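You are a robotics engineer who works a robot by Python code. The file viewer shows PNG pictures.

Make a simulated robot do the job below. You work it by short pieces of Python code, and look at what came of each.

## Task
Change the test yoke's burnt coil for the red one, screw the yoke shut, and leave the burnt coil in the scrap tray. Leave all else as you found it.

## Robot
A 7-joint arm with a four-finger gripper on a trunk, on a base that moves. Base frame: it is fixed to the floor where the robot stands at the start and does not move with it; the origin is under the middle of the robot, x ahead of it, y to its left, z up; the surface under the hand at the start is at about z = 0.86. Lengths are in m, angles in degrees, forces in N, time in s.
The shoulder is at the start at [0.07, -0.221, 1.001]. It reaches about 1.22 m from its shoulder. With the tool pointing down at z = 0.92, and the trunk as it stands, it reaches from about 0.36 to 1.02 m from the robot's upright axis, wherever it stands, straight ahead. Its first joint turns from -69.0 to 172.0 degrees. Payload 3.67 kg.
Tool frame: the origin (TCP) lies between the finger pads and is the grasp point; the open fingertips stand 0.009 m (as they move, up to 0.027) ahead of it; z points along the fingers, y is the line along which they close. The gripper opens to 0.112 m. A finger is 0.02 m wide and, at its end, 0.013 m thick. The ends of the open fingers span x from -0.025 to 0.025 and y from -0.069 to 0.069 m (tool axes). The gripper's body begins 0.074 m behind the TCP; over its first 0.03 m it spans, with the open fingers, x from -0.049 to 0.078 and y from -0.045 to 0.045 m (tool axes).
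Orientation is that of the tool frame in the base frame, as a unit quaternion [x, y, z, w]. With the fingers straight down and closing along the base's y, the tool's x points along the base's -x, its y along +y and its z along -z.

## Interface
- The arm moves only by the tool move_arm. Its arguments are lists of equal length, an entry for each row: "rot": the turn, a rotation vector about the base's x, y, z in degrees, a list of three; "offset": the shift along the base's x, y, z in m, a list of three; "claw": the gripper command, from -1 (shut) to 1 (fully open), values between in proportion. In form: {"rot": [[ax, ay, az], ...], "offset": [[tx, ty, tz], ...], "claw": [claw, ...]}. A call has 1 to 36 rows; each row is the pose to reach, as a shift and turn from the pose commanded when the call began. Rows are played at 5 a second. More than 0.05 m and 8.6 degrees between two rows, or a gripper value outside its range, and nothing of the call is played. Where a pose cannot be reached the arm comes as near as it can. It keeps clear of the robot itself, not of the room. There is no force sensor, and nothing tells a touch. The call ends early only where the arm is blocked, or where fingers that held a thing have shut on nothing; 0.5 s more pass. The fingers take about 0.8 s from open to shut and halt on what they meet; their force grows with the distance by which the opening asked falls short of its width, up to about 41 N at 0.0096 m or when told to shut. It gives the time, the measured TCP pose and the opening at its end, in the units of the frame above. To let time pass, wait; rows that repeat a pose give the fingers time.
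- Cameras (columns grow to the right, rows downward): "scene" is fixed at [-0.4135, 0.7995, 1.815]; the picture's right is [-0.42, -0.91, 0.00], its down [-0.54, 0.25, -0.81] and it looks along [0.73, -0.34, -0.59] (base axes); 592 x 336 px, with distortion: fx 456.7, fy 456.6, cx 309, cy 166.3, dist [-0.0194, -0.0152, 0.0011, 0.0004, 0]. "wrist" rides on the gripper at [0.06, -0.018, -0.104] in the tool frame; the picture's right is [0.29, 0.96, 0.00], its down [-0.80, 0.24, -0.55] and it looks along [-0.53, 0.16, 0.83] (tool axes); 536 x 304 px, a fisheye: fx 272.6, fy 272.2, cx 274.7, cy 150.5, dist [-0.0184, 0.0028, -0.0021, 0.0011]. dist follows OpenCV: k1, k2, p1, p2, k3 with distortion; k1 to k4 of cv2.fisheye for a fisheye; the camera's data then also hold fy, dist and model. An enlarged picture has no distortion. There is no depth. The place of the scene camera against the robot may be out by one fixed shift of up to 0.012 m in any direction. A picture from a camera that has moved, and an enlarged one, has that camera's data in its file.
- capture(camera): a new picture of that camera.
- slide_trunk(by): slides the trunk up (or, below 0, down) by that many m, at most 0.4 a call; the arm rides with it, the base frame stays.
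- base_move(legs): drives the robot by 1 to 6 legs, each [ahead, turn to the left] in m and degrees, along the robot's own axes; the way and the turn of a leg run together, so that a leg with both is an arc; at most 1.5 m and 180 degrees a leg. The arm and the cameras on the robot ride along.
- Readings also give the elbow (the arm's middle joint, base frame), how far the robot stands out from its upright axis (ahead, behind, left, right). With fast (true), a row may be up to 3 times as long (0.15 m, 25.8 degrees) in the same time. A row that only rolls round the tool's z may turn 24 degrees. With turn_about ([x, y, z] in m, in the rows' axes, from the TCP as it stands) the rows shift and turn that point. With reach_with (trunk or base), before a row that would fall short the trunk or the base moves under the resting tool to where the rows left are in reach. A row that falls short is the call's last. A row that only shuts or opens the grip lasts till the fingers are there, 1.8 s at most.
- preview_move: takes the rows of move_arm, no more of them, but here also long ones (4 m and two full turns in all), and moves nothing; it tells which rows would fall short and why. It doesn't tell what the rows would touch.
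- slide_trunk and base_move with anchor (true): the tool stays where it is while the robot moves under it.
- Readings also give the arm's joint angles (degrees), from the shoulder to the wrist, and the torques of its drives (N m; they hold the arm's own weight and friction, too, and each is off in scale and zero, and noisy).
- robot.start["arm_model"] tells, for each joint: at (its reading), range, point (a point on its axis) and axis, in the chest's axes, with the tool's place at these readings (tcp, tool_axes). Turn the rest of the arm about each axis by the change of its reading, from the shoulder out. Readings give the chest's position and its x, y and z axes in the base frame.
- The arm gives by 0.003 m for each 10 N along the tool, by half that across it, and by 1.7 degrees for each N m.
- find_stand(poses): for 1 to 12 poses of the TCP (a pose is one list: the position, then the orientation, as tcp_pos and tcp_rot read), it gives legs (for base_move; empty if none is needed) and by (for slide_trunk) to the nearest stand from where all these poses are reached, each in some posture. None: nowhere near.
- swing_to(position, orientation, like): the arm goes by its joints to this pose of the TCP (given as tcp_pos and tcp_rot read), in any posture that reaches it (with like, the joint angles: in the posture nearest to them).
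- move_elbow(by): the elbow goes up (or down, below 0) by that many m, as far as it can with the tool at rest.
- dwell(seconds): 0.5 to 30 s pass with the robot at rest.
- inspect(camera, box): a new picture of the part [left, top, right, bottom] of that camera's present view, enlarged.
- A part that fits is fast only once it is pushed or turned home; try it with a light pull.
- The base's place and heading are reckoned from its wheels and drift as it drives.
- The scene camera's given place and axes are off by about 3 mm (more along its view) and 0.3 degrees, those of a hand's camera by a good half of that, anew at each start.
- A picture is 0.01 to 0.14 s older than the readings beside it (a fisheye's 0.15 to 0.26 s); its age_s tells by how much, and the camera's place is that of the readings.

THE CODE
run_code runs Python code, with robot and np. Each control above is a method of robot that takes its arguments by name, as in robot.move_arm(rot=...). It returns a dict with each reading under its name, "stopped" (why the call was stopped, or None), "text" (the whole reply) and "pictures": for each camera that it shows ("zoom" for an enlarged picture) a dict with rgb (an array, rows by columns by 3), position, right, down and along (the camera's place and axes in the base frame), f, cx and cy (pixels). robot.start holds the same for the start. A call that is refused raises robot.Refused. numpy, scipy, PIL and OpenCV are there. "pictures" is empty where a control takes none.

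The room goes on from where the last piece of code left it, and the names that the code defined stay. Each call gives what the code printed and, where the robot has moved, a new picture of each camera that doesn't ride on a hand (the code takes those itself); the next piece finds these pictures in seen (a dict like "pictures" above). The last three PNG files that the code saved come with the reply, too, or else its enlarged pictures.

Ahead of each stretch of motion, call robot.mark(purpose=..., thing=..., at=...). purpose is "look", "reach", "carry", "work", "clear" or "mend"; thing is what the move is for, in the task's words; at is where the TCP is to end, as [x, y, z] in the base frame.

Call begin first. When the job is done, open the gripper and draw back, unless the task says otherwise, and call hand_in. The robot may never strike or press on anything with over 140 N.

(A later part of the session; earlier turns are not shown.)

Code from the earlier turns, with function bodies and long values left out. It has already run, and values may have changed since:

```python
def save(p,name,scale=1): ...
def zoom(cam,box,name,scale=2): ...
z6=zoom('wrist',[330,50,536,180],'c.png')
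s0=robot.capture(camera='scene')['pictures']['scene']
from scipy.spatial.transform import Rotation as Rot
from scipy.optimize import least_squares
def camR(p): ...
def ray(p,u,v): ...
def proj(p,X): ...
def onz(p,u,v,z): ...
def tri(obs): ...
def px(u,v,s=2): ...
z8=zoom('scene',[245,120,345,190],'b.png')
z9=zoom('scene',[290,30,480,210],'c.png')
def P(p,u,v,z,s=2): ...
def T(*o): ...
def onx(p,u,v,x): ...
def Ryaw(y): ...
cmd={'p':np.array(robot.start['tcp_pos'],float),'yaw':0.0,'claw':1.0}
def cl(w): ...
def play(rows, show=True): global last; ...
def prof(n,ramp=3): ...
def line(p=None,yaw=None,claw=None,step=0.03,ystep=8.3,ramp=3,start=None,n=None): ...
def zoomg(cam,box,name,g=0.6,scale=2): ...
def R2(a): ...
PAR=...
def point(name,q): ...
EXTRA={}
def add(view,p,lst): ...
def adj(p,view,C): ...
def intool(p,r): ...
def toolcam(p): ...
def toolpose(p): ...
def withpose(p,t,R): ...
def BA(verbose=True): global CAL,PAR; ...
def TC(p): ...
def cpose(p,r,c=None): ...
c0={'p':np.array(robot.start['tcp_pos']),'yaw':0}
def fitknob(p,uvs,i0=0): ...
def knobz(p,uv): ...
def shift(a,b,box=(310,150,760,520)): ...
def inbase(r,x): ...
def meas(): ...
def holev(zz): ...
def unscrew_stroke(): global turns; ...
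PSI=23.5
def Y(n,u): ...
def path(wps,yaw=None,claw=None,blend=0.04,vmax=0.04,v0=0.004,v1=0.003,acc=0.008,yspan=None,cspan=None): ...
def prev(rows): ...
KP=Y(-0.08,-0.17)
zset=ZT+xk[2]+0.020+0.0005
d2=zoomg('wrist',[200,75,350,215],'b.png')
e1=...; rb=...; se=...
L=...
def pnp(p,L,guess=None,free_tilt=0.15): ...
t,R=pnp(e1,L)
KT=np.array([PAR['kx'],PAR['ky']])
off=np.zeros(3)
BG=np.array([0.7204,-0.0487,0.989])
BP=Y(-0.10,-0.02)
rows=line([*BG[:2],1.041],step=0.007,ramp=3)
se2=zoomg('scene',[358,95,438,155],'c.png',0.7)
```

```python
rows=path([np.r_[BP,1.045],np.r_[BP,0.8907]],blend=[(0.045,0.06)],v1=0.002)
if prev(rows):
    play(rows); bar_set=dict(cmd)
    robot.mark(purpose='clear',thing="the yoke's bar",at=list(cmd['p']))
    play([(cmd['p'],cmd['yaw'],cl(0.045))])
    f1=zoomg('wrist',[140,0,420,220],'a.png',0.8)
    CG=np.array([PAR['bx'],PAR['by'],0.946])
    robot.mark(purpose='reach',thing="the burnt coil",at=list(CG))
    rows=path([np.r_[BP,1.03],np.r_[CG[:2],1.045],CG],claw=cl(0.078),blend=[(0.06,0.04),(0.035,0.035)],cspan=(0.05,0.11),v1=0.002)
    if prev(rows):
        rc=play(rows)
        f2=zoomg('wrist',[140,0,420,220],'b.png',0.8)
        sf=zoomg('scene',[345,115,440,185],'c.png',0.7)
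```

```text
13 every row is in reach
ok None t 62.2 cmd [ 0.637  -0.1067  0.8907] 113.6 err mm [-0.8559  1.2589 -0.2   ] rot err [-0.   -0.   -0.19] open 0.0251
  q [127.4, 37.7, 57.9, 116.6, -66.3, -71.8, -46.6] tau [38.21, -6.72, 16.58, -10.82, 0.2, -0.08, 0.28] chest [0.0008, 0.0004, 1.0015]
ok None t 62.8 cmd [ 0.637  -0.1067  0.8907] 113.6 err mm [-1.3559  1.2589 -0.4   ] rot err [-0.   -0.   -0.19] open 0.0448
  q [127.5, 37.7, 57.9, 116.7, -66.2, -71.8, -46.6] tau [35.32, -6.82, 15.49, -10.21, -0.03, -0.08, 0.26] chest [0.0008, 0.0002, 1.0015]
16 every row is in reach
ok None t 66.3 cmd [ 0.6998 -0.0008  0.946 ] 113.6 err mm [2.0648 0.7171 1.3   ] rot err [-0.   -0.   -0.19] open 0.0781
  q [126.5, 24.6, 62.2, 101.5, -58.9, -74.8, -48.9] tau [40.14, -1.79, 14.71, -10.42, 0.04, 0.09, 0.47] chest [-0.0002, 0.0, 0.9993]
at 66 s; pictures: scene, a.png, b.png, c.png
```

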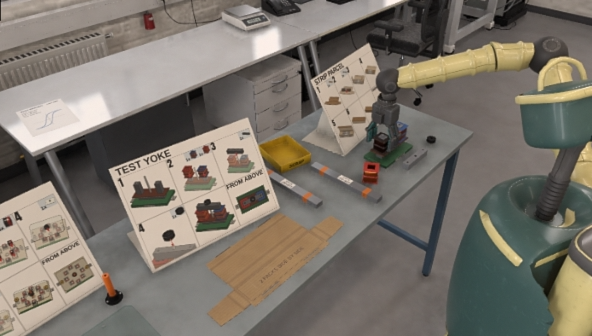

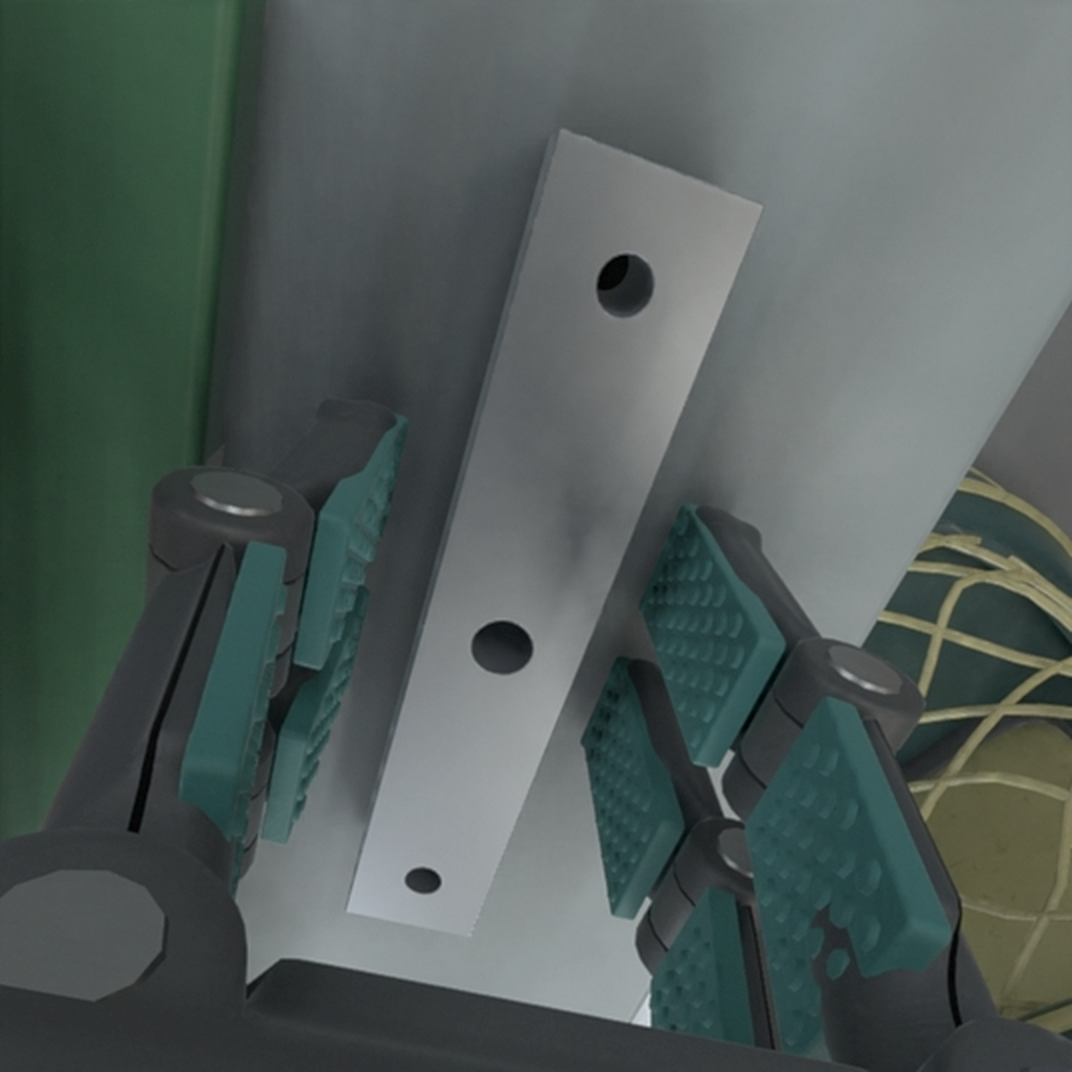

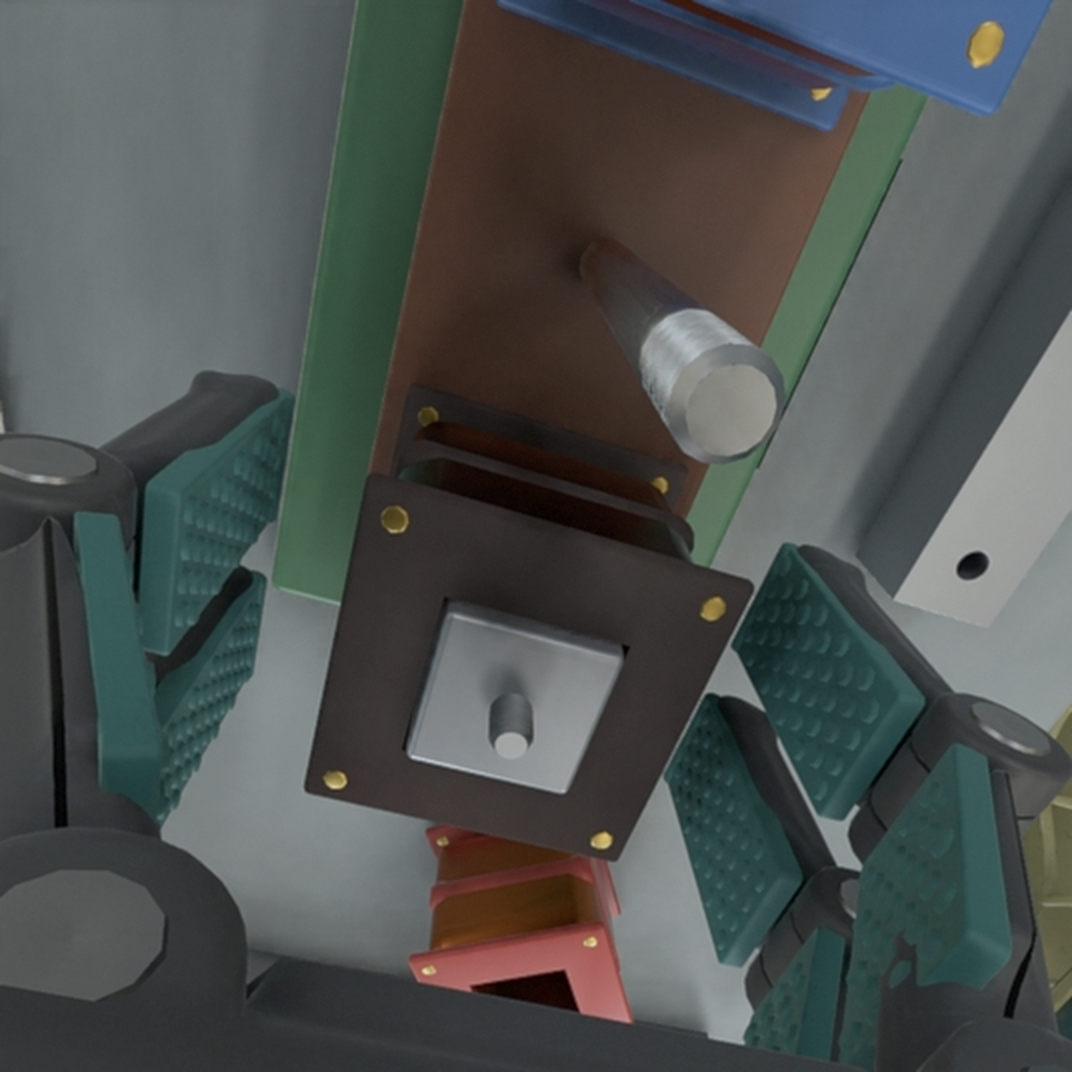

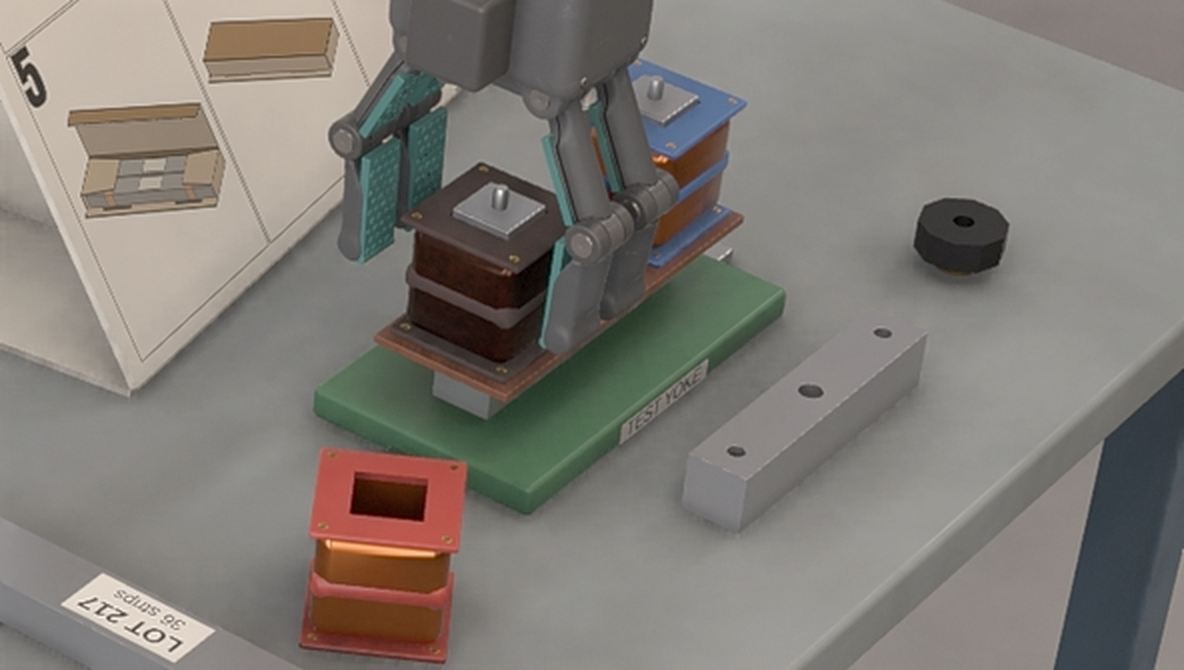

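```python
L=[(('b',1,-1,0),(395,519)),(('b',-1,-1,0),(713,608)),(('b',1,1,0),(335,779)),(('b',-1,1,0),(601,840)),(('b',1,-1,1),(428,415)),(('l',-1,1,0),(986,44)),(('rod',),(731,409)),(('r',1,-1,0),(429,970)),(('r',-1,-1,0),(590,941)),(('r',1,-1,1),(442,841))]
PAR.update(px=0.6998,py=-0.0008,pz=0.966)
EXTRA['pin']=lambda n,q: np.array([q['px'],q['py'],q['pz']])
add('W5',cpose(f2,rc),L+[(('pin',),(511,744))]); add('S',sf,[(('pin',),(500,188))]); add('S',se2,[(('pin',),(424,442))])
BA()
t,R=pnp(f2,L)
q=TC(f2)
for z in (0.9573,0.958):
    G=np.array([t+R.apply(onz(q,*px(*a),t[2]-z)) for a in [(447,604),(626,651),(568,795),(408,757)]]); print(G.mean(0),np.linalg.norm(G-np.roll(G,-1,0),axis=1)); D=G-np.roll(G,-1,0); print(np.degrees(np.arctan2(D[:,1],D[:,0]))%90)
print('coil in tool',R.inv().apply(np.array([PAR['bx'],PAR['by'],PAR['zc']])-t)*1000)
S=lambda p: adj(p,'S',CAL)
TR=np.array([onz(S(z8),*px(*a),0.8955) for a in [(741,320),(458,440),(243,243),(515,142)]]); print(TR,TR.mean(0))
print(T((S(z8),741,320),(adj(cpose(z6,robot.start,c0),'W0',CAL),592,828)))
# sheets
for n,a in [('yoke sheet fr',(279,208)),('yoke sheet fl',(153,273)),('yoke sheet back l',(126,234))]: print(n,onz(S(s0),*a,0.86))
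def sheet_top(p,bl,br,uv):
    d=(br-bl)[:2]; d/=np.linalg.norm(d); o,r=ray(p,*uv); return o+r*((br[:2]-o[:2])@d)/(r[:2]@d)
A,B=onz(S(s0),153,273,0.86),onz(S(s0),279,208,0.86); print('yoke sheet top right',sheet_top(S(s0),A,B,(247.5,117.5)))
A,B=onz(S(z9),*px(626,298),0.86),onz(S(z9),*px(440,469),0.86); print('parcel sheet',A,B,'top left',sheet_top(S(z9),A,B,px(315,188)))
```

```text
rms 0.4791104098357457
{'yx': (0.7205, 0.32), 'yy': (-0.0485, 0.31), 'psi': (23.5468, 0.11), 'zbar': (0.9821, 2.01), 'd': (0.0522, 0.14), 'hw': (0.0124, 0.07), 'hl': (0.0645, 0.16), 'hbar': (0.0258, 0.31), 'zk': (1.0026, 2.0), 'kx': (0.7204, 0.31), 'ky': (-0.0484, 0.3), 'kphi': (23.4566, 0.11), 'kr': (0.018, 0.05), 'rv': (0.0216, 0.05), 'hc': (0.0491, 0.16), 'zc': (0.9542, 2.02), 'zr': (0.9111, 2.06), 'bx': (0.6995, 0.36), 'by': (-0.0006, 0.36), 'bpsi': (23.5833, 0.13), 'lx': (0.7412, 0.34), 'ly': (-0.0962, 0.31), 'lpsi': (23.5848, 0.14), 'rx': (0.6136, 0.51), 'ry': (0.0937, 0.56), 'rpsi': (55.0591, 0.14), 'fy70': (0.0354, 0.19), 'fz70': (0.0225, 2.04), 'fxo': (0.0247, 0.14), 'fxi': (0.0053, 0.07), 'fy48': (0.0243, 0.16), 'fz48': (0.0251, 2.05), 'zrod': (0.9951, 2.01), 'px': (0.6996, 0.4), 'py': (-0.0006, 0.41), 'pz': (0.965, 2.03)}
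wrist [ 0.7601 -0.4715 -0.3014] [ 0.1681  0.0489 -0.1221]
S [-11.5329   0.9328   3.468 ] [-0.0294 -0.0941  0.0436]
W0 [-0.2578 -0.1562 -0.3604] [-0.0568  0.0066 -0.096 ]
W1 [ 0.0307 -0.9747  0.0723] [ 0.3128 -0.0377  0.4295]
W2 [-0.6448  0.3568 -0.6982] [ 0.1157  0.073  -0.0561]
W4 [ 0.2329  0.395  -0.1149] [-0.0041  0.0491 -0.0903]
W5 [0.7119 0.1454 2.6969] [ 0.082   0.014  -0.0752]
out W0 ('kv', 5) [-1.8368  0.3472]
out W1 ('kv', 3) [0.1033 1.7542]
out T ('f48', 2, 1) [-1.6887  0.4783]
tool at [ 0.7006 -0.0005  0.9488] minus cmd mm [0.7648 0.3381 2.831 ] rot [ 0.1001  0.0489 -0.2269] rms 0.24691704668359113
[ 0.7    -0.0014  0.9573] [0.0245 0.0256 0.0244 0.0254]
[23.8162 24.8673 23.387  24.941 ]
[ 0.7002 -0.0017  0.958 ] [0.0243 0.0254 0.0243 0.0252]
[23.8162 24.8673 23.387  24.941 ]
coil in tool [-0.2933  1.0788 -5.3436]
[[0.7914 0.2366 0.8955]
 [0.7649 0.3607 0.8955]
 [0.918  0.3879 0.8955]
 [0.9415 0.2658 0.8955]] [0.8539 0.3127 0.8955]
(array([0.7915, 0.2359, 0.894 ]), [0.0012, 0.0012])
yoke sheet fr [0.6036 0.4331 0.86  ]
yoke sheet fl [0.4991 0.8408 0.86  ]
yoke sheet back l [0.6846 0.8893 0.86  ]
yoke sheet top right [0.7435 0.469  1.1241]
parcel sheet [ 0.9886 -0.2512  0.86  ] [0.7724 0.1089 0.86  ] top left [0.9016 0.1865 1.1232]
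at 66 s; pictures: none, as the robot has not moved
```

```python
CG2=CG+[-0.0009,-0.0002,-0.0015]
play([(CG2,113.7,-1)]); coil_grip=dict(cmd)
g1=zoomg('wrist',[140,0,420,220],'a.png',0.8)
TP=np.array([0.846,0.314])
robot.mark(purpose='carry',thing="the burnt coil (to the scrap tray)",at=[*TP,0.907])
r=play(line([*CG2[:2],1.021],step=0.009,ramp=3)); g2c=dict(cmd)
g2=zoomg('wrist',[140,0,420,220],'b.png',0.8)
sg=zoomg('scene',[350,105,430,165],'c.png',0.7)
```

```text
ok None t 67.6 cmd [ 0.6989 -0.001   0.9445] 113.7 err mm [-0.5352  0.0171 -0.3   ] rot err [0.06 0.1  0.06] open 0.0503
  q [126.5, 24.7, 62.1, 101.9, -59.0, -74.5, -49.1] tau [40.77, -1.98, 15.45, -11.81, 0.03, -0.56, 0.46] chest [-0.0004, 0.0001, 0.9993]
ok None t 70.3 cmd [ 0.6989 -0.001   1.021 ] 113.7 err mm [-0.1352 -0.3829  0.4   ] rot err [0.06 0.1  0.06] open 0.0503
  q [129.8, 24.9, 65.2, 98.4, -55.1, -80.6, -51.2] tau [42.06, -1.6, 15.45, -13.9, 0.37, -0.18, 0.28] chest [0.0, 0.0, 0.9995]
at 70 s; pictures: scene, a.png, b.png, c.png
```

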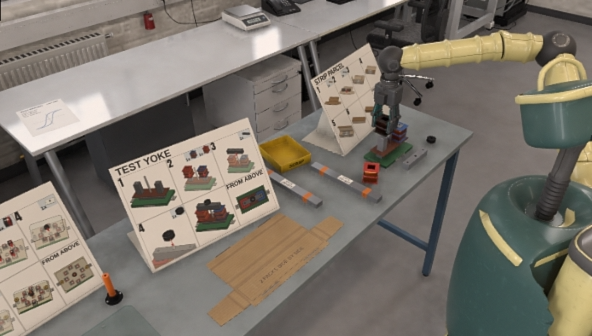

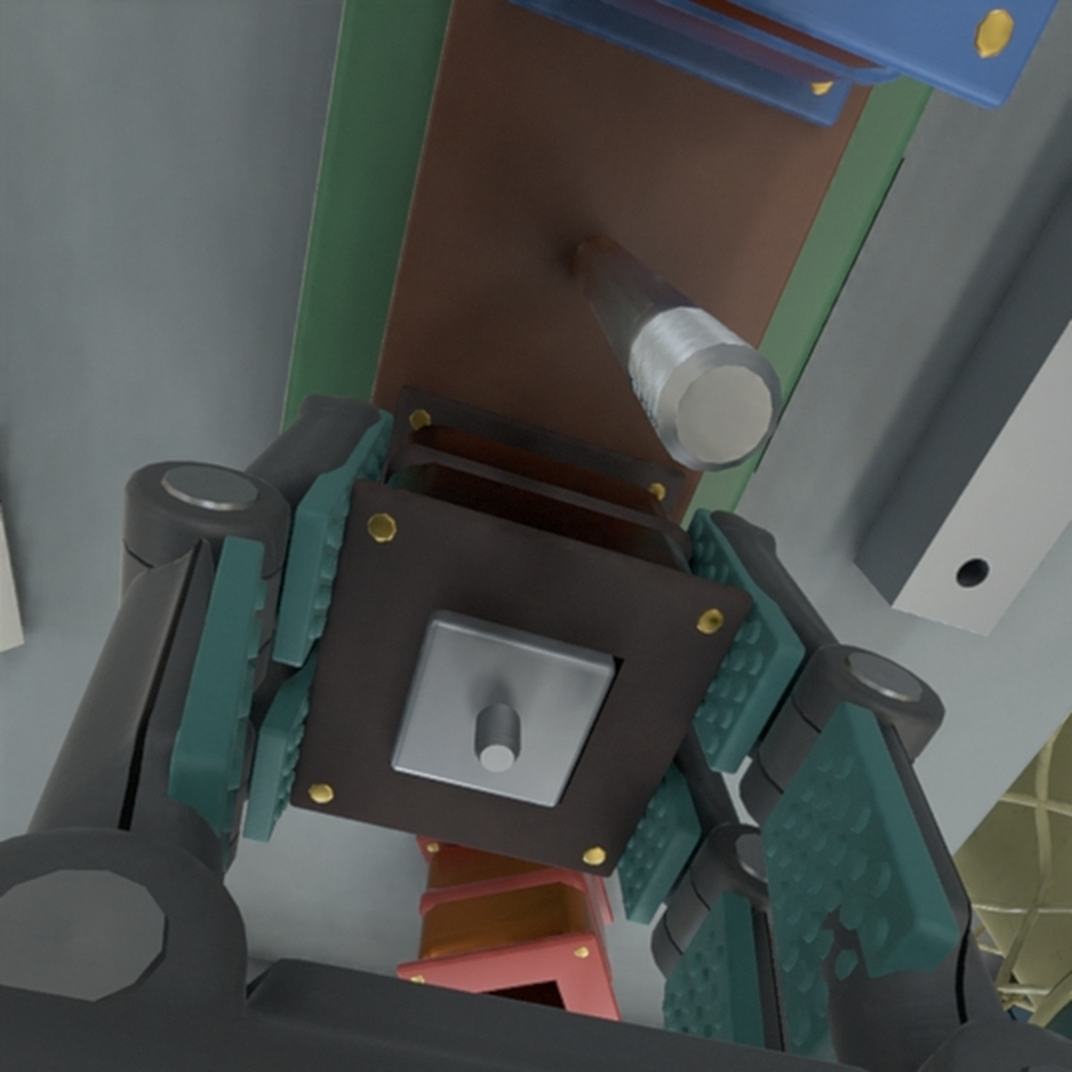

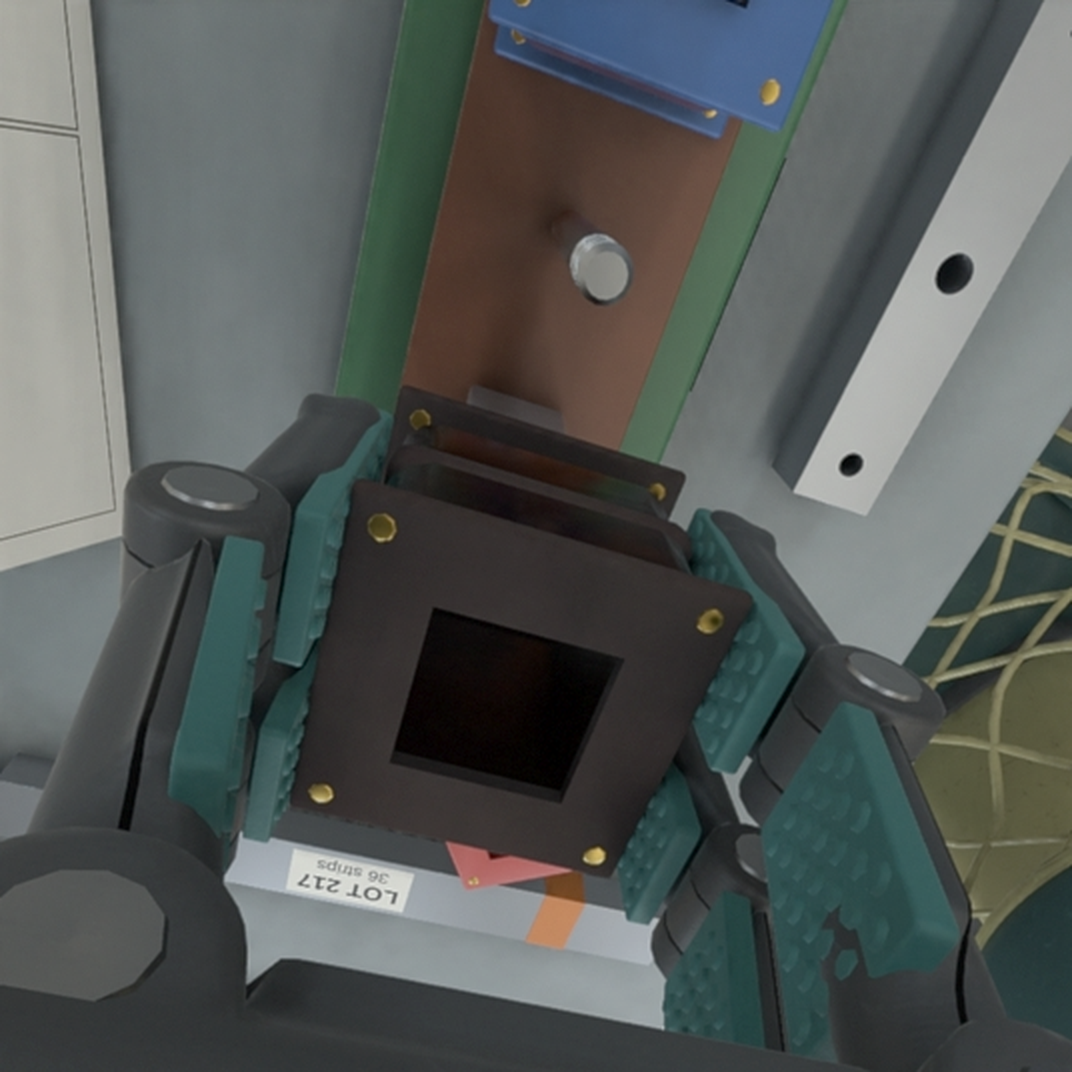

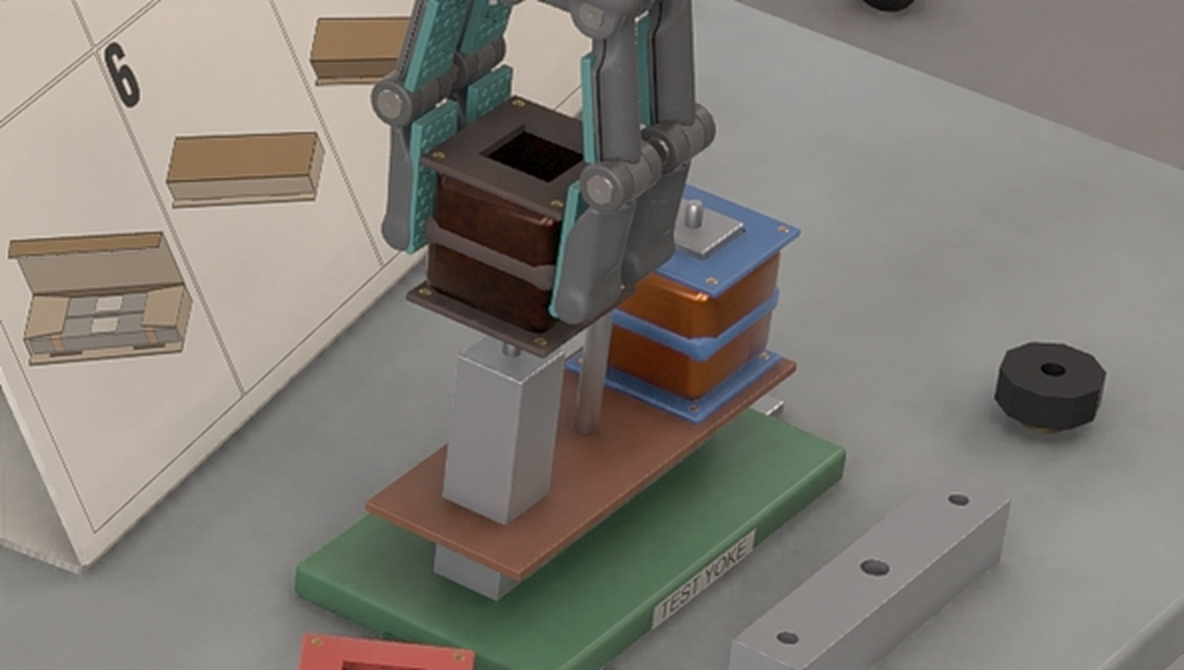

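```python
def fitcoil(p,L):
    q=TC(p); X=np.array([[a*PAR['rv'],b*PAR['rv'],c*PAR['hc']] for (a,b,c),uv in L]); U=np.array([px(*uv) for n,uv in L])
    def f(x): return np.ravel(proj(q,Rot.from_rotvec(x[3:],degrees=True).apply(X)+x[:3]/1000)-U)
    s=least_squares(f,np.zeros(6)); print('coil top in tool mm',s.x[:3],'rot',s.x[3:],'bottom',s.x[:3]+Rot.from_rotvec(s.x[3:],degrees=True).apply([0,0,52]),'rms',f(s.x).std()); return s.x
xb=fitcoil(g2,[((1,-1,0),(382,527)),((1,1,0),(709,621)),((-1,-1,0),(321,793)),((-1,1,0),(594,856)),((1,-1,1),(420,418)),((1,1,1),(655,492))])
pnp(g1,[(('l',-1,1,0),(995,33)),(('rod',),(725,413)),(('pin',),(497,757)),(('r',-1,-1,0),(581,952)),(('r',1,-1,1),(432,848))],coil_grip)
pnp(g2,[(('l',-1,1,0),(770,92)),(('rod',),(603,271)),(('r',1,1,0),(473,881)),(('l',1,1,1),(518,36))],g2c,0.1)
rows=path([[0.745,0.265,1.02],np.r_[TP,0.985],np.r_[TP,0.905]],blend=[(0.10,0.05),(0.04,0.035)],v1=0.002,v0=0.008)
for r in rows: print(r[0])
ok=prev(rows)
```

```text
coil top in tool mm [-0.4753 -0.2707 -9.0894] rot [0.0413 0.3691 0.2439] bottom [-0.1402 -0.3075 42.9095] rms 0.3073968518857522
tool at [ 0.6988 -0.001   0.945 ] minus cmd mm [-0.12   -0.0029  0.4656] rot [0.036  0.017  0.1292] rms 0.11188637763885546
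tool at [ 0.6983 -0.001   1.0216] minus cmd mm [-0.6798  0.0048  0.6447] rot [-0.0812 -0.1382  0.0918] rms 0.6742762750129333
[0.7004 0.0072 1.021 ]
[0.7025 0.0195 1.0209]
[0.7062 0.041  1.0208]
[0.7113 0.0704 1.0207]
[0.7176 0.1066 1.0206]
[0.7241 0.1443 1.0205]
[0.7309 0.182  1.0202]
[0.7406 0.219  1.0188]
[0.756  0.2538 1.0152]
[0.7807 0.2816 1.0076]
[0.8133 0.2981 0.9963]
[0.8395 0.3108 0.9761]
[0.846  0.314  0.9485]
[0.846  0.314  0.9274]
[0.846 0.314 0.916]
[0.846  0.314  0.9102]
[0.846  0.314  0.9071]
[0.846 0.314 0.905]
18 every row is in reach
at 70 s; pictures: scene
```

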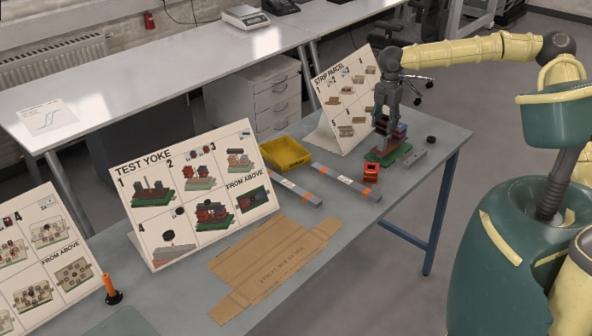

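```python
r=play(rows)
h1=zoomg('wrist',[100,0,460,240],'a.png',0.8)
sh=zoomg('scene',[245,110,335,180],'b.png',0.7)
```

```text
ok None t 74.1 cmd [0.846 0.314 0.905] 113.7 err mm [-0.8  0.1  1.4] rot err [0.06 0.1  0.06] open 0.0503
  q [110.4, -14.9, 64.7, 45.3, -54.4, -83.8, -60.0] tau [49.87, 9.12, 9.68, -12.25, 0.07, 0.02, 0.26] chest [-0.0005, -0.0006, 0.9997]
at 74 s; pictures: scene, a.png, b.png
```

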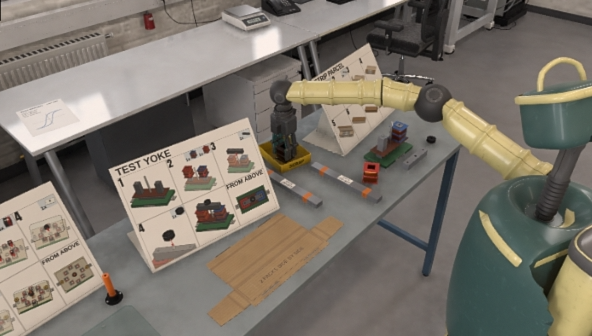

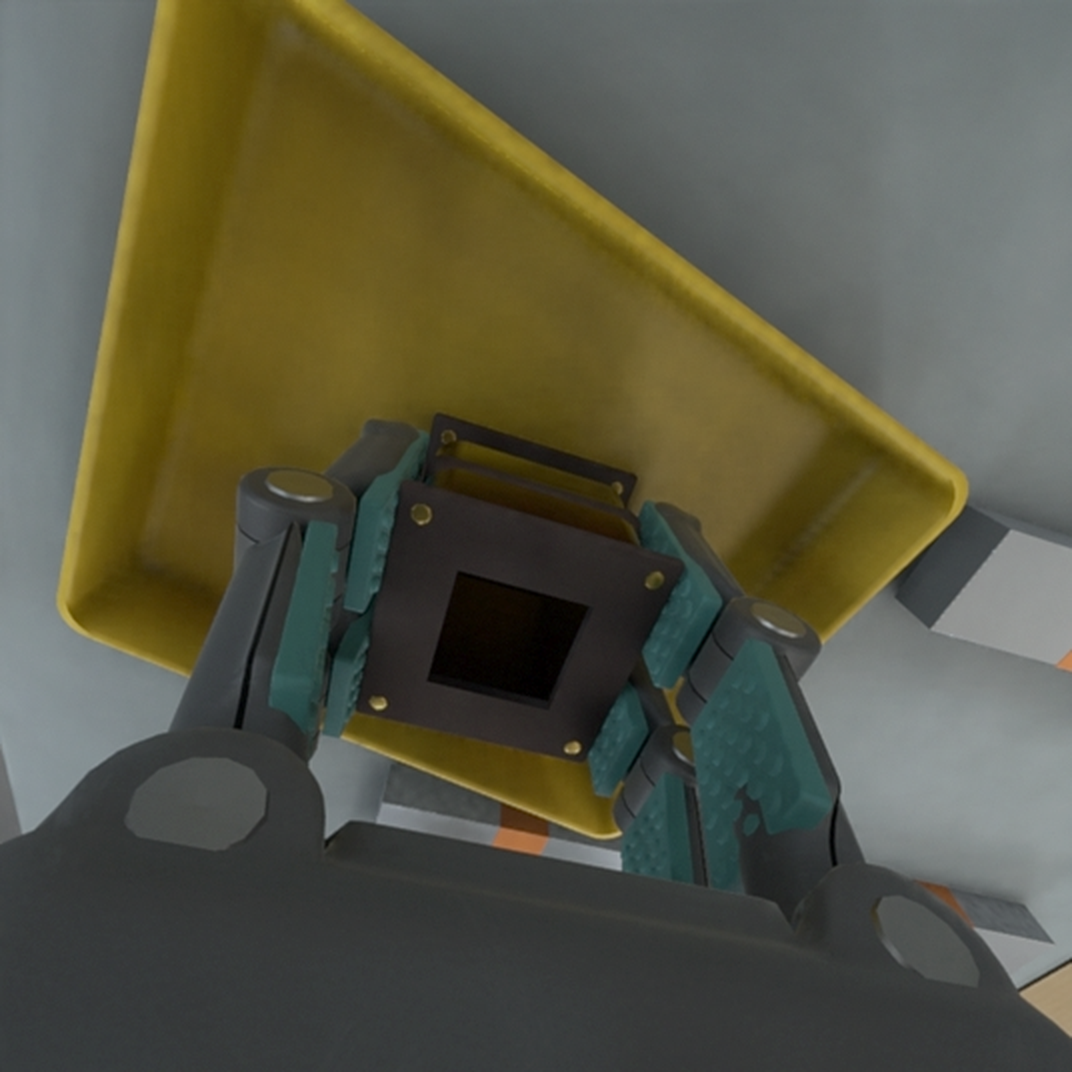

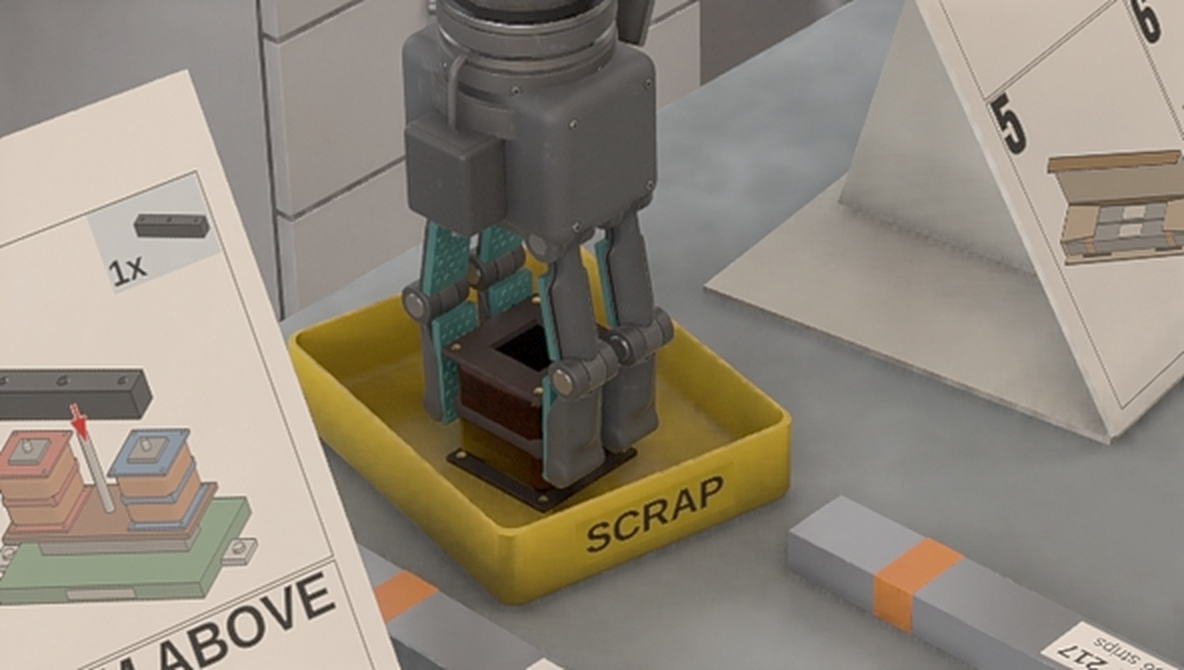

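```python
robot.mark(purpose='clear',thing="the burnt coil",at=list(cmd['p']))
p=cmd['p']-[0,0,0.0015]
play([(p,cmd['yaw'],-1),(p,cmd['yaw'],cl(0.075))])
RG=np.array([PAR['rx'],PAR['ry'],PAR['zr']-0.0095]); RY=90+PAR['rpsi']
robot.mark(purpose='reach',thing="the red coil",at=list(RG))
rows=path([np.r_[TP,0.99],np.r_[RG[:2],0.995],RG],yaw=RY,blend=[(0.04,0.06),(0.07,0.04)],yspan=(0.055,0.07),v1=0.0012)
if prev(rows):
    rr=play(rows)
    i1=zoomg('wrist',[140,0,420,220],'a.png',0.8)
    si=zoomg('scene',[255,110,415,200],'b.png',0.7)
```

```text
ok None t 75.0 cmd [0.846  0.314  0.9035] 113.7 err mm [-0.1  0.4 -2.4] rot err [0.06 0.1  0.06] open 0.0748
  q [110.2, -15.0, 64.5, 45.5, -54.4, -83.5, -59.9] tau [49.97, 7.58, 8.22, -11.53, 0.15, -0.03, 0.23] chest [-0.0002, -0.0006, 0.9996]
20 every row is in reach
ok None t 79.3 cmd [0.6136 0.0937 0.9016] 145.1 err mm [ 0.3083  0.7685 -0.9813] rot err [-0.22  0.07 -0.08] open 0.0748
  q [122.6, 18.2, 67.7, 108.9, -62.8, -71.5, -64.9] tau [39.23, 1.19, 15.38, -9.26, 0.01, 0.02, 0.19] chest [-0.0004, -0.0009, 1.0002]
at 79 s; pictures: scene, a.png, b.png
```

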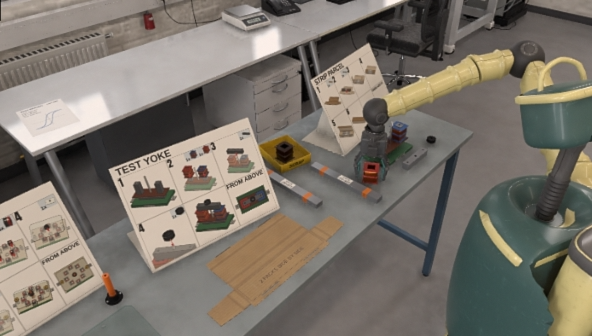

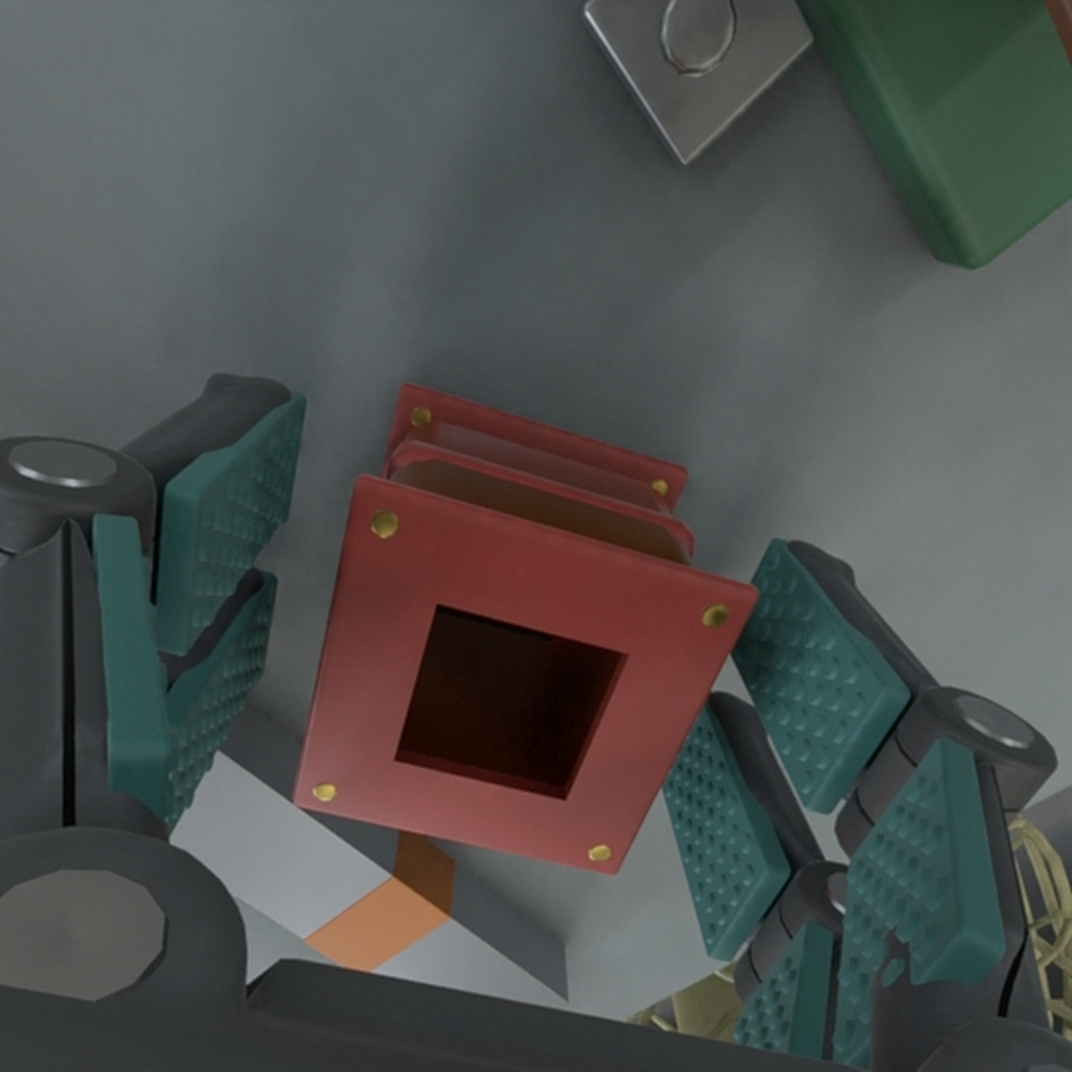

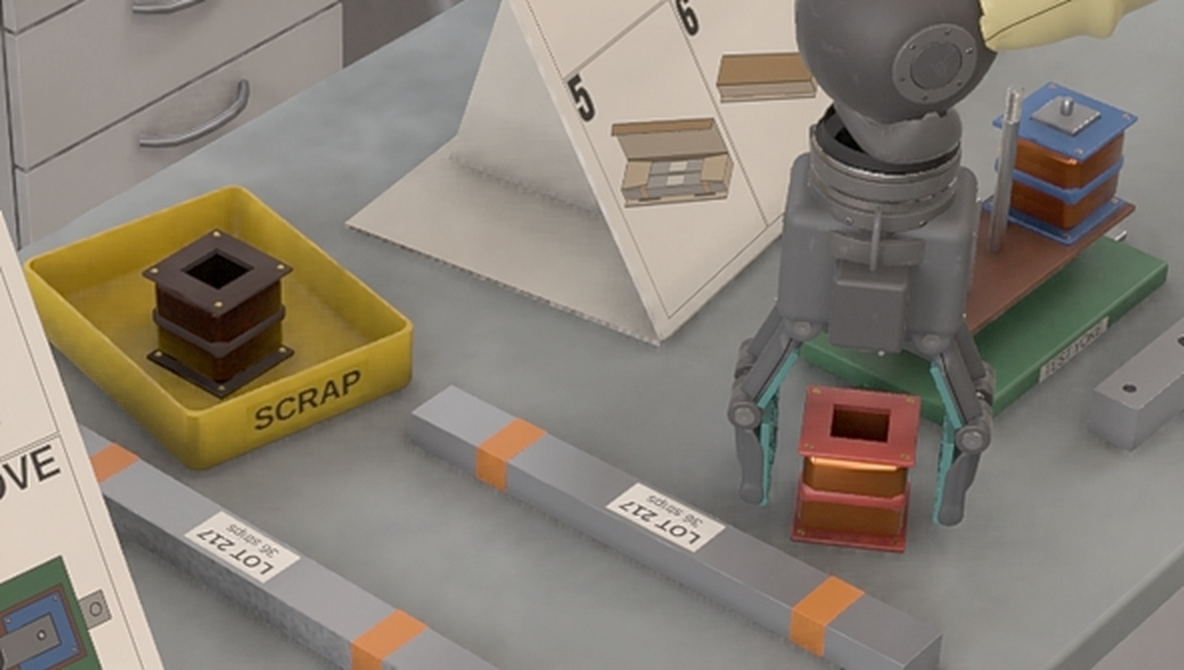

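```python
fitcoil(i1,[((1,-1,0),(384,523)),((1,1,0),(715,615)),((-1,-1,0),(324,791)),((-1,1,0),(599,853)),((1,-1,1),(421,416)),((1,1,1),(658,487))])
play([(cmd['p'],cmd['yaw'],-1)])
LG=np.array([0.6992,-0.0008])
robot.mark(purpose='carry',thing="the red coil (onto the yoke's leg)",at=[*LG,0.945])
rows=path([np.r_[RG[:2],1.04],np.r_[LG,1.036],np.r_[LG,1.004]],yaw=113.7,blend=[(0.07,0.05),(0.03,0.02)],yspan=(0.03,0.025),v1=0.0012)
if prev(rows):
    rr=play(rows)
    j1=zoomg('wrist',[140,0,420,220],'a.png',0.8)
    j2=zoomg('wrist',[250,0,400,100],'c.png',0.8)
    sj=zoomg('scene',[350,105,430,165],'b.png',0.7)
```

```text
coil top in tool mm [ 0.4347  0.0424 -9.4135] rot [ 0.1112  0.2466 -0.1873] bottom [ 0.6583 -0.0589 42.5859] rms 0.12227716326983308
ok None t 80.3 cmd [0.6136 0.0937 0.9016] 145.1 err mm [-0.1917  1.6685 -0.4813] rot err [-0.22  0.07 -0.08] open 0.05
  q [122.7, 18.2, 67.7, 109.0, -62.8, -71.4, -64.9] tau [38.84, 2.73, 14.69, -10.02, -0.05, -0.06, 0.3] chest [-0.0005, -0.001, 1.0002]
15 every row is in reach
ok None t 83.6 cmd [ 0.6992 -0.0008  1.004 ] 113.7 err mm [ 2.3  1.5 -1.7] rot err [0.19 0.29 0.38] open 0.05
  q [129.4, 24.6, 63.9, 99.1, -55.5, -78.8, -51.4] tau [42.87, -1.32, 17.02, -14.1, -0.12, -0.17, 0.44] chest [0.0005, -0.0002, 1.0003]
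at 84 s; pictures: scene, a.png, c.png, b.png
```

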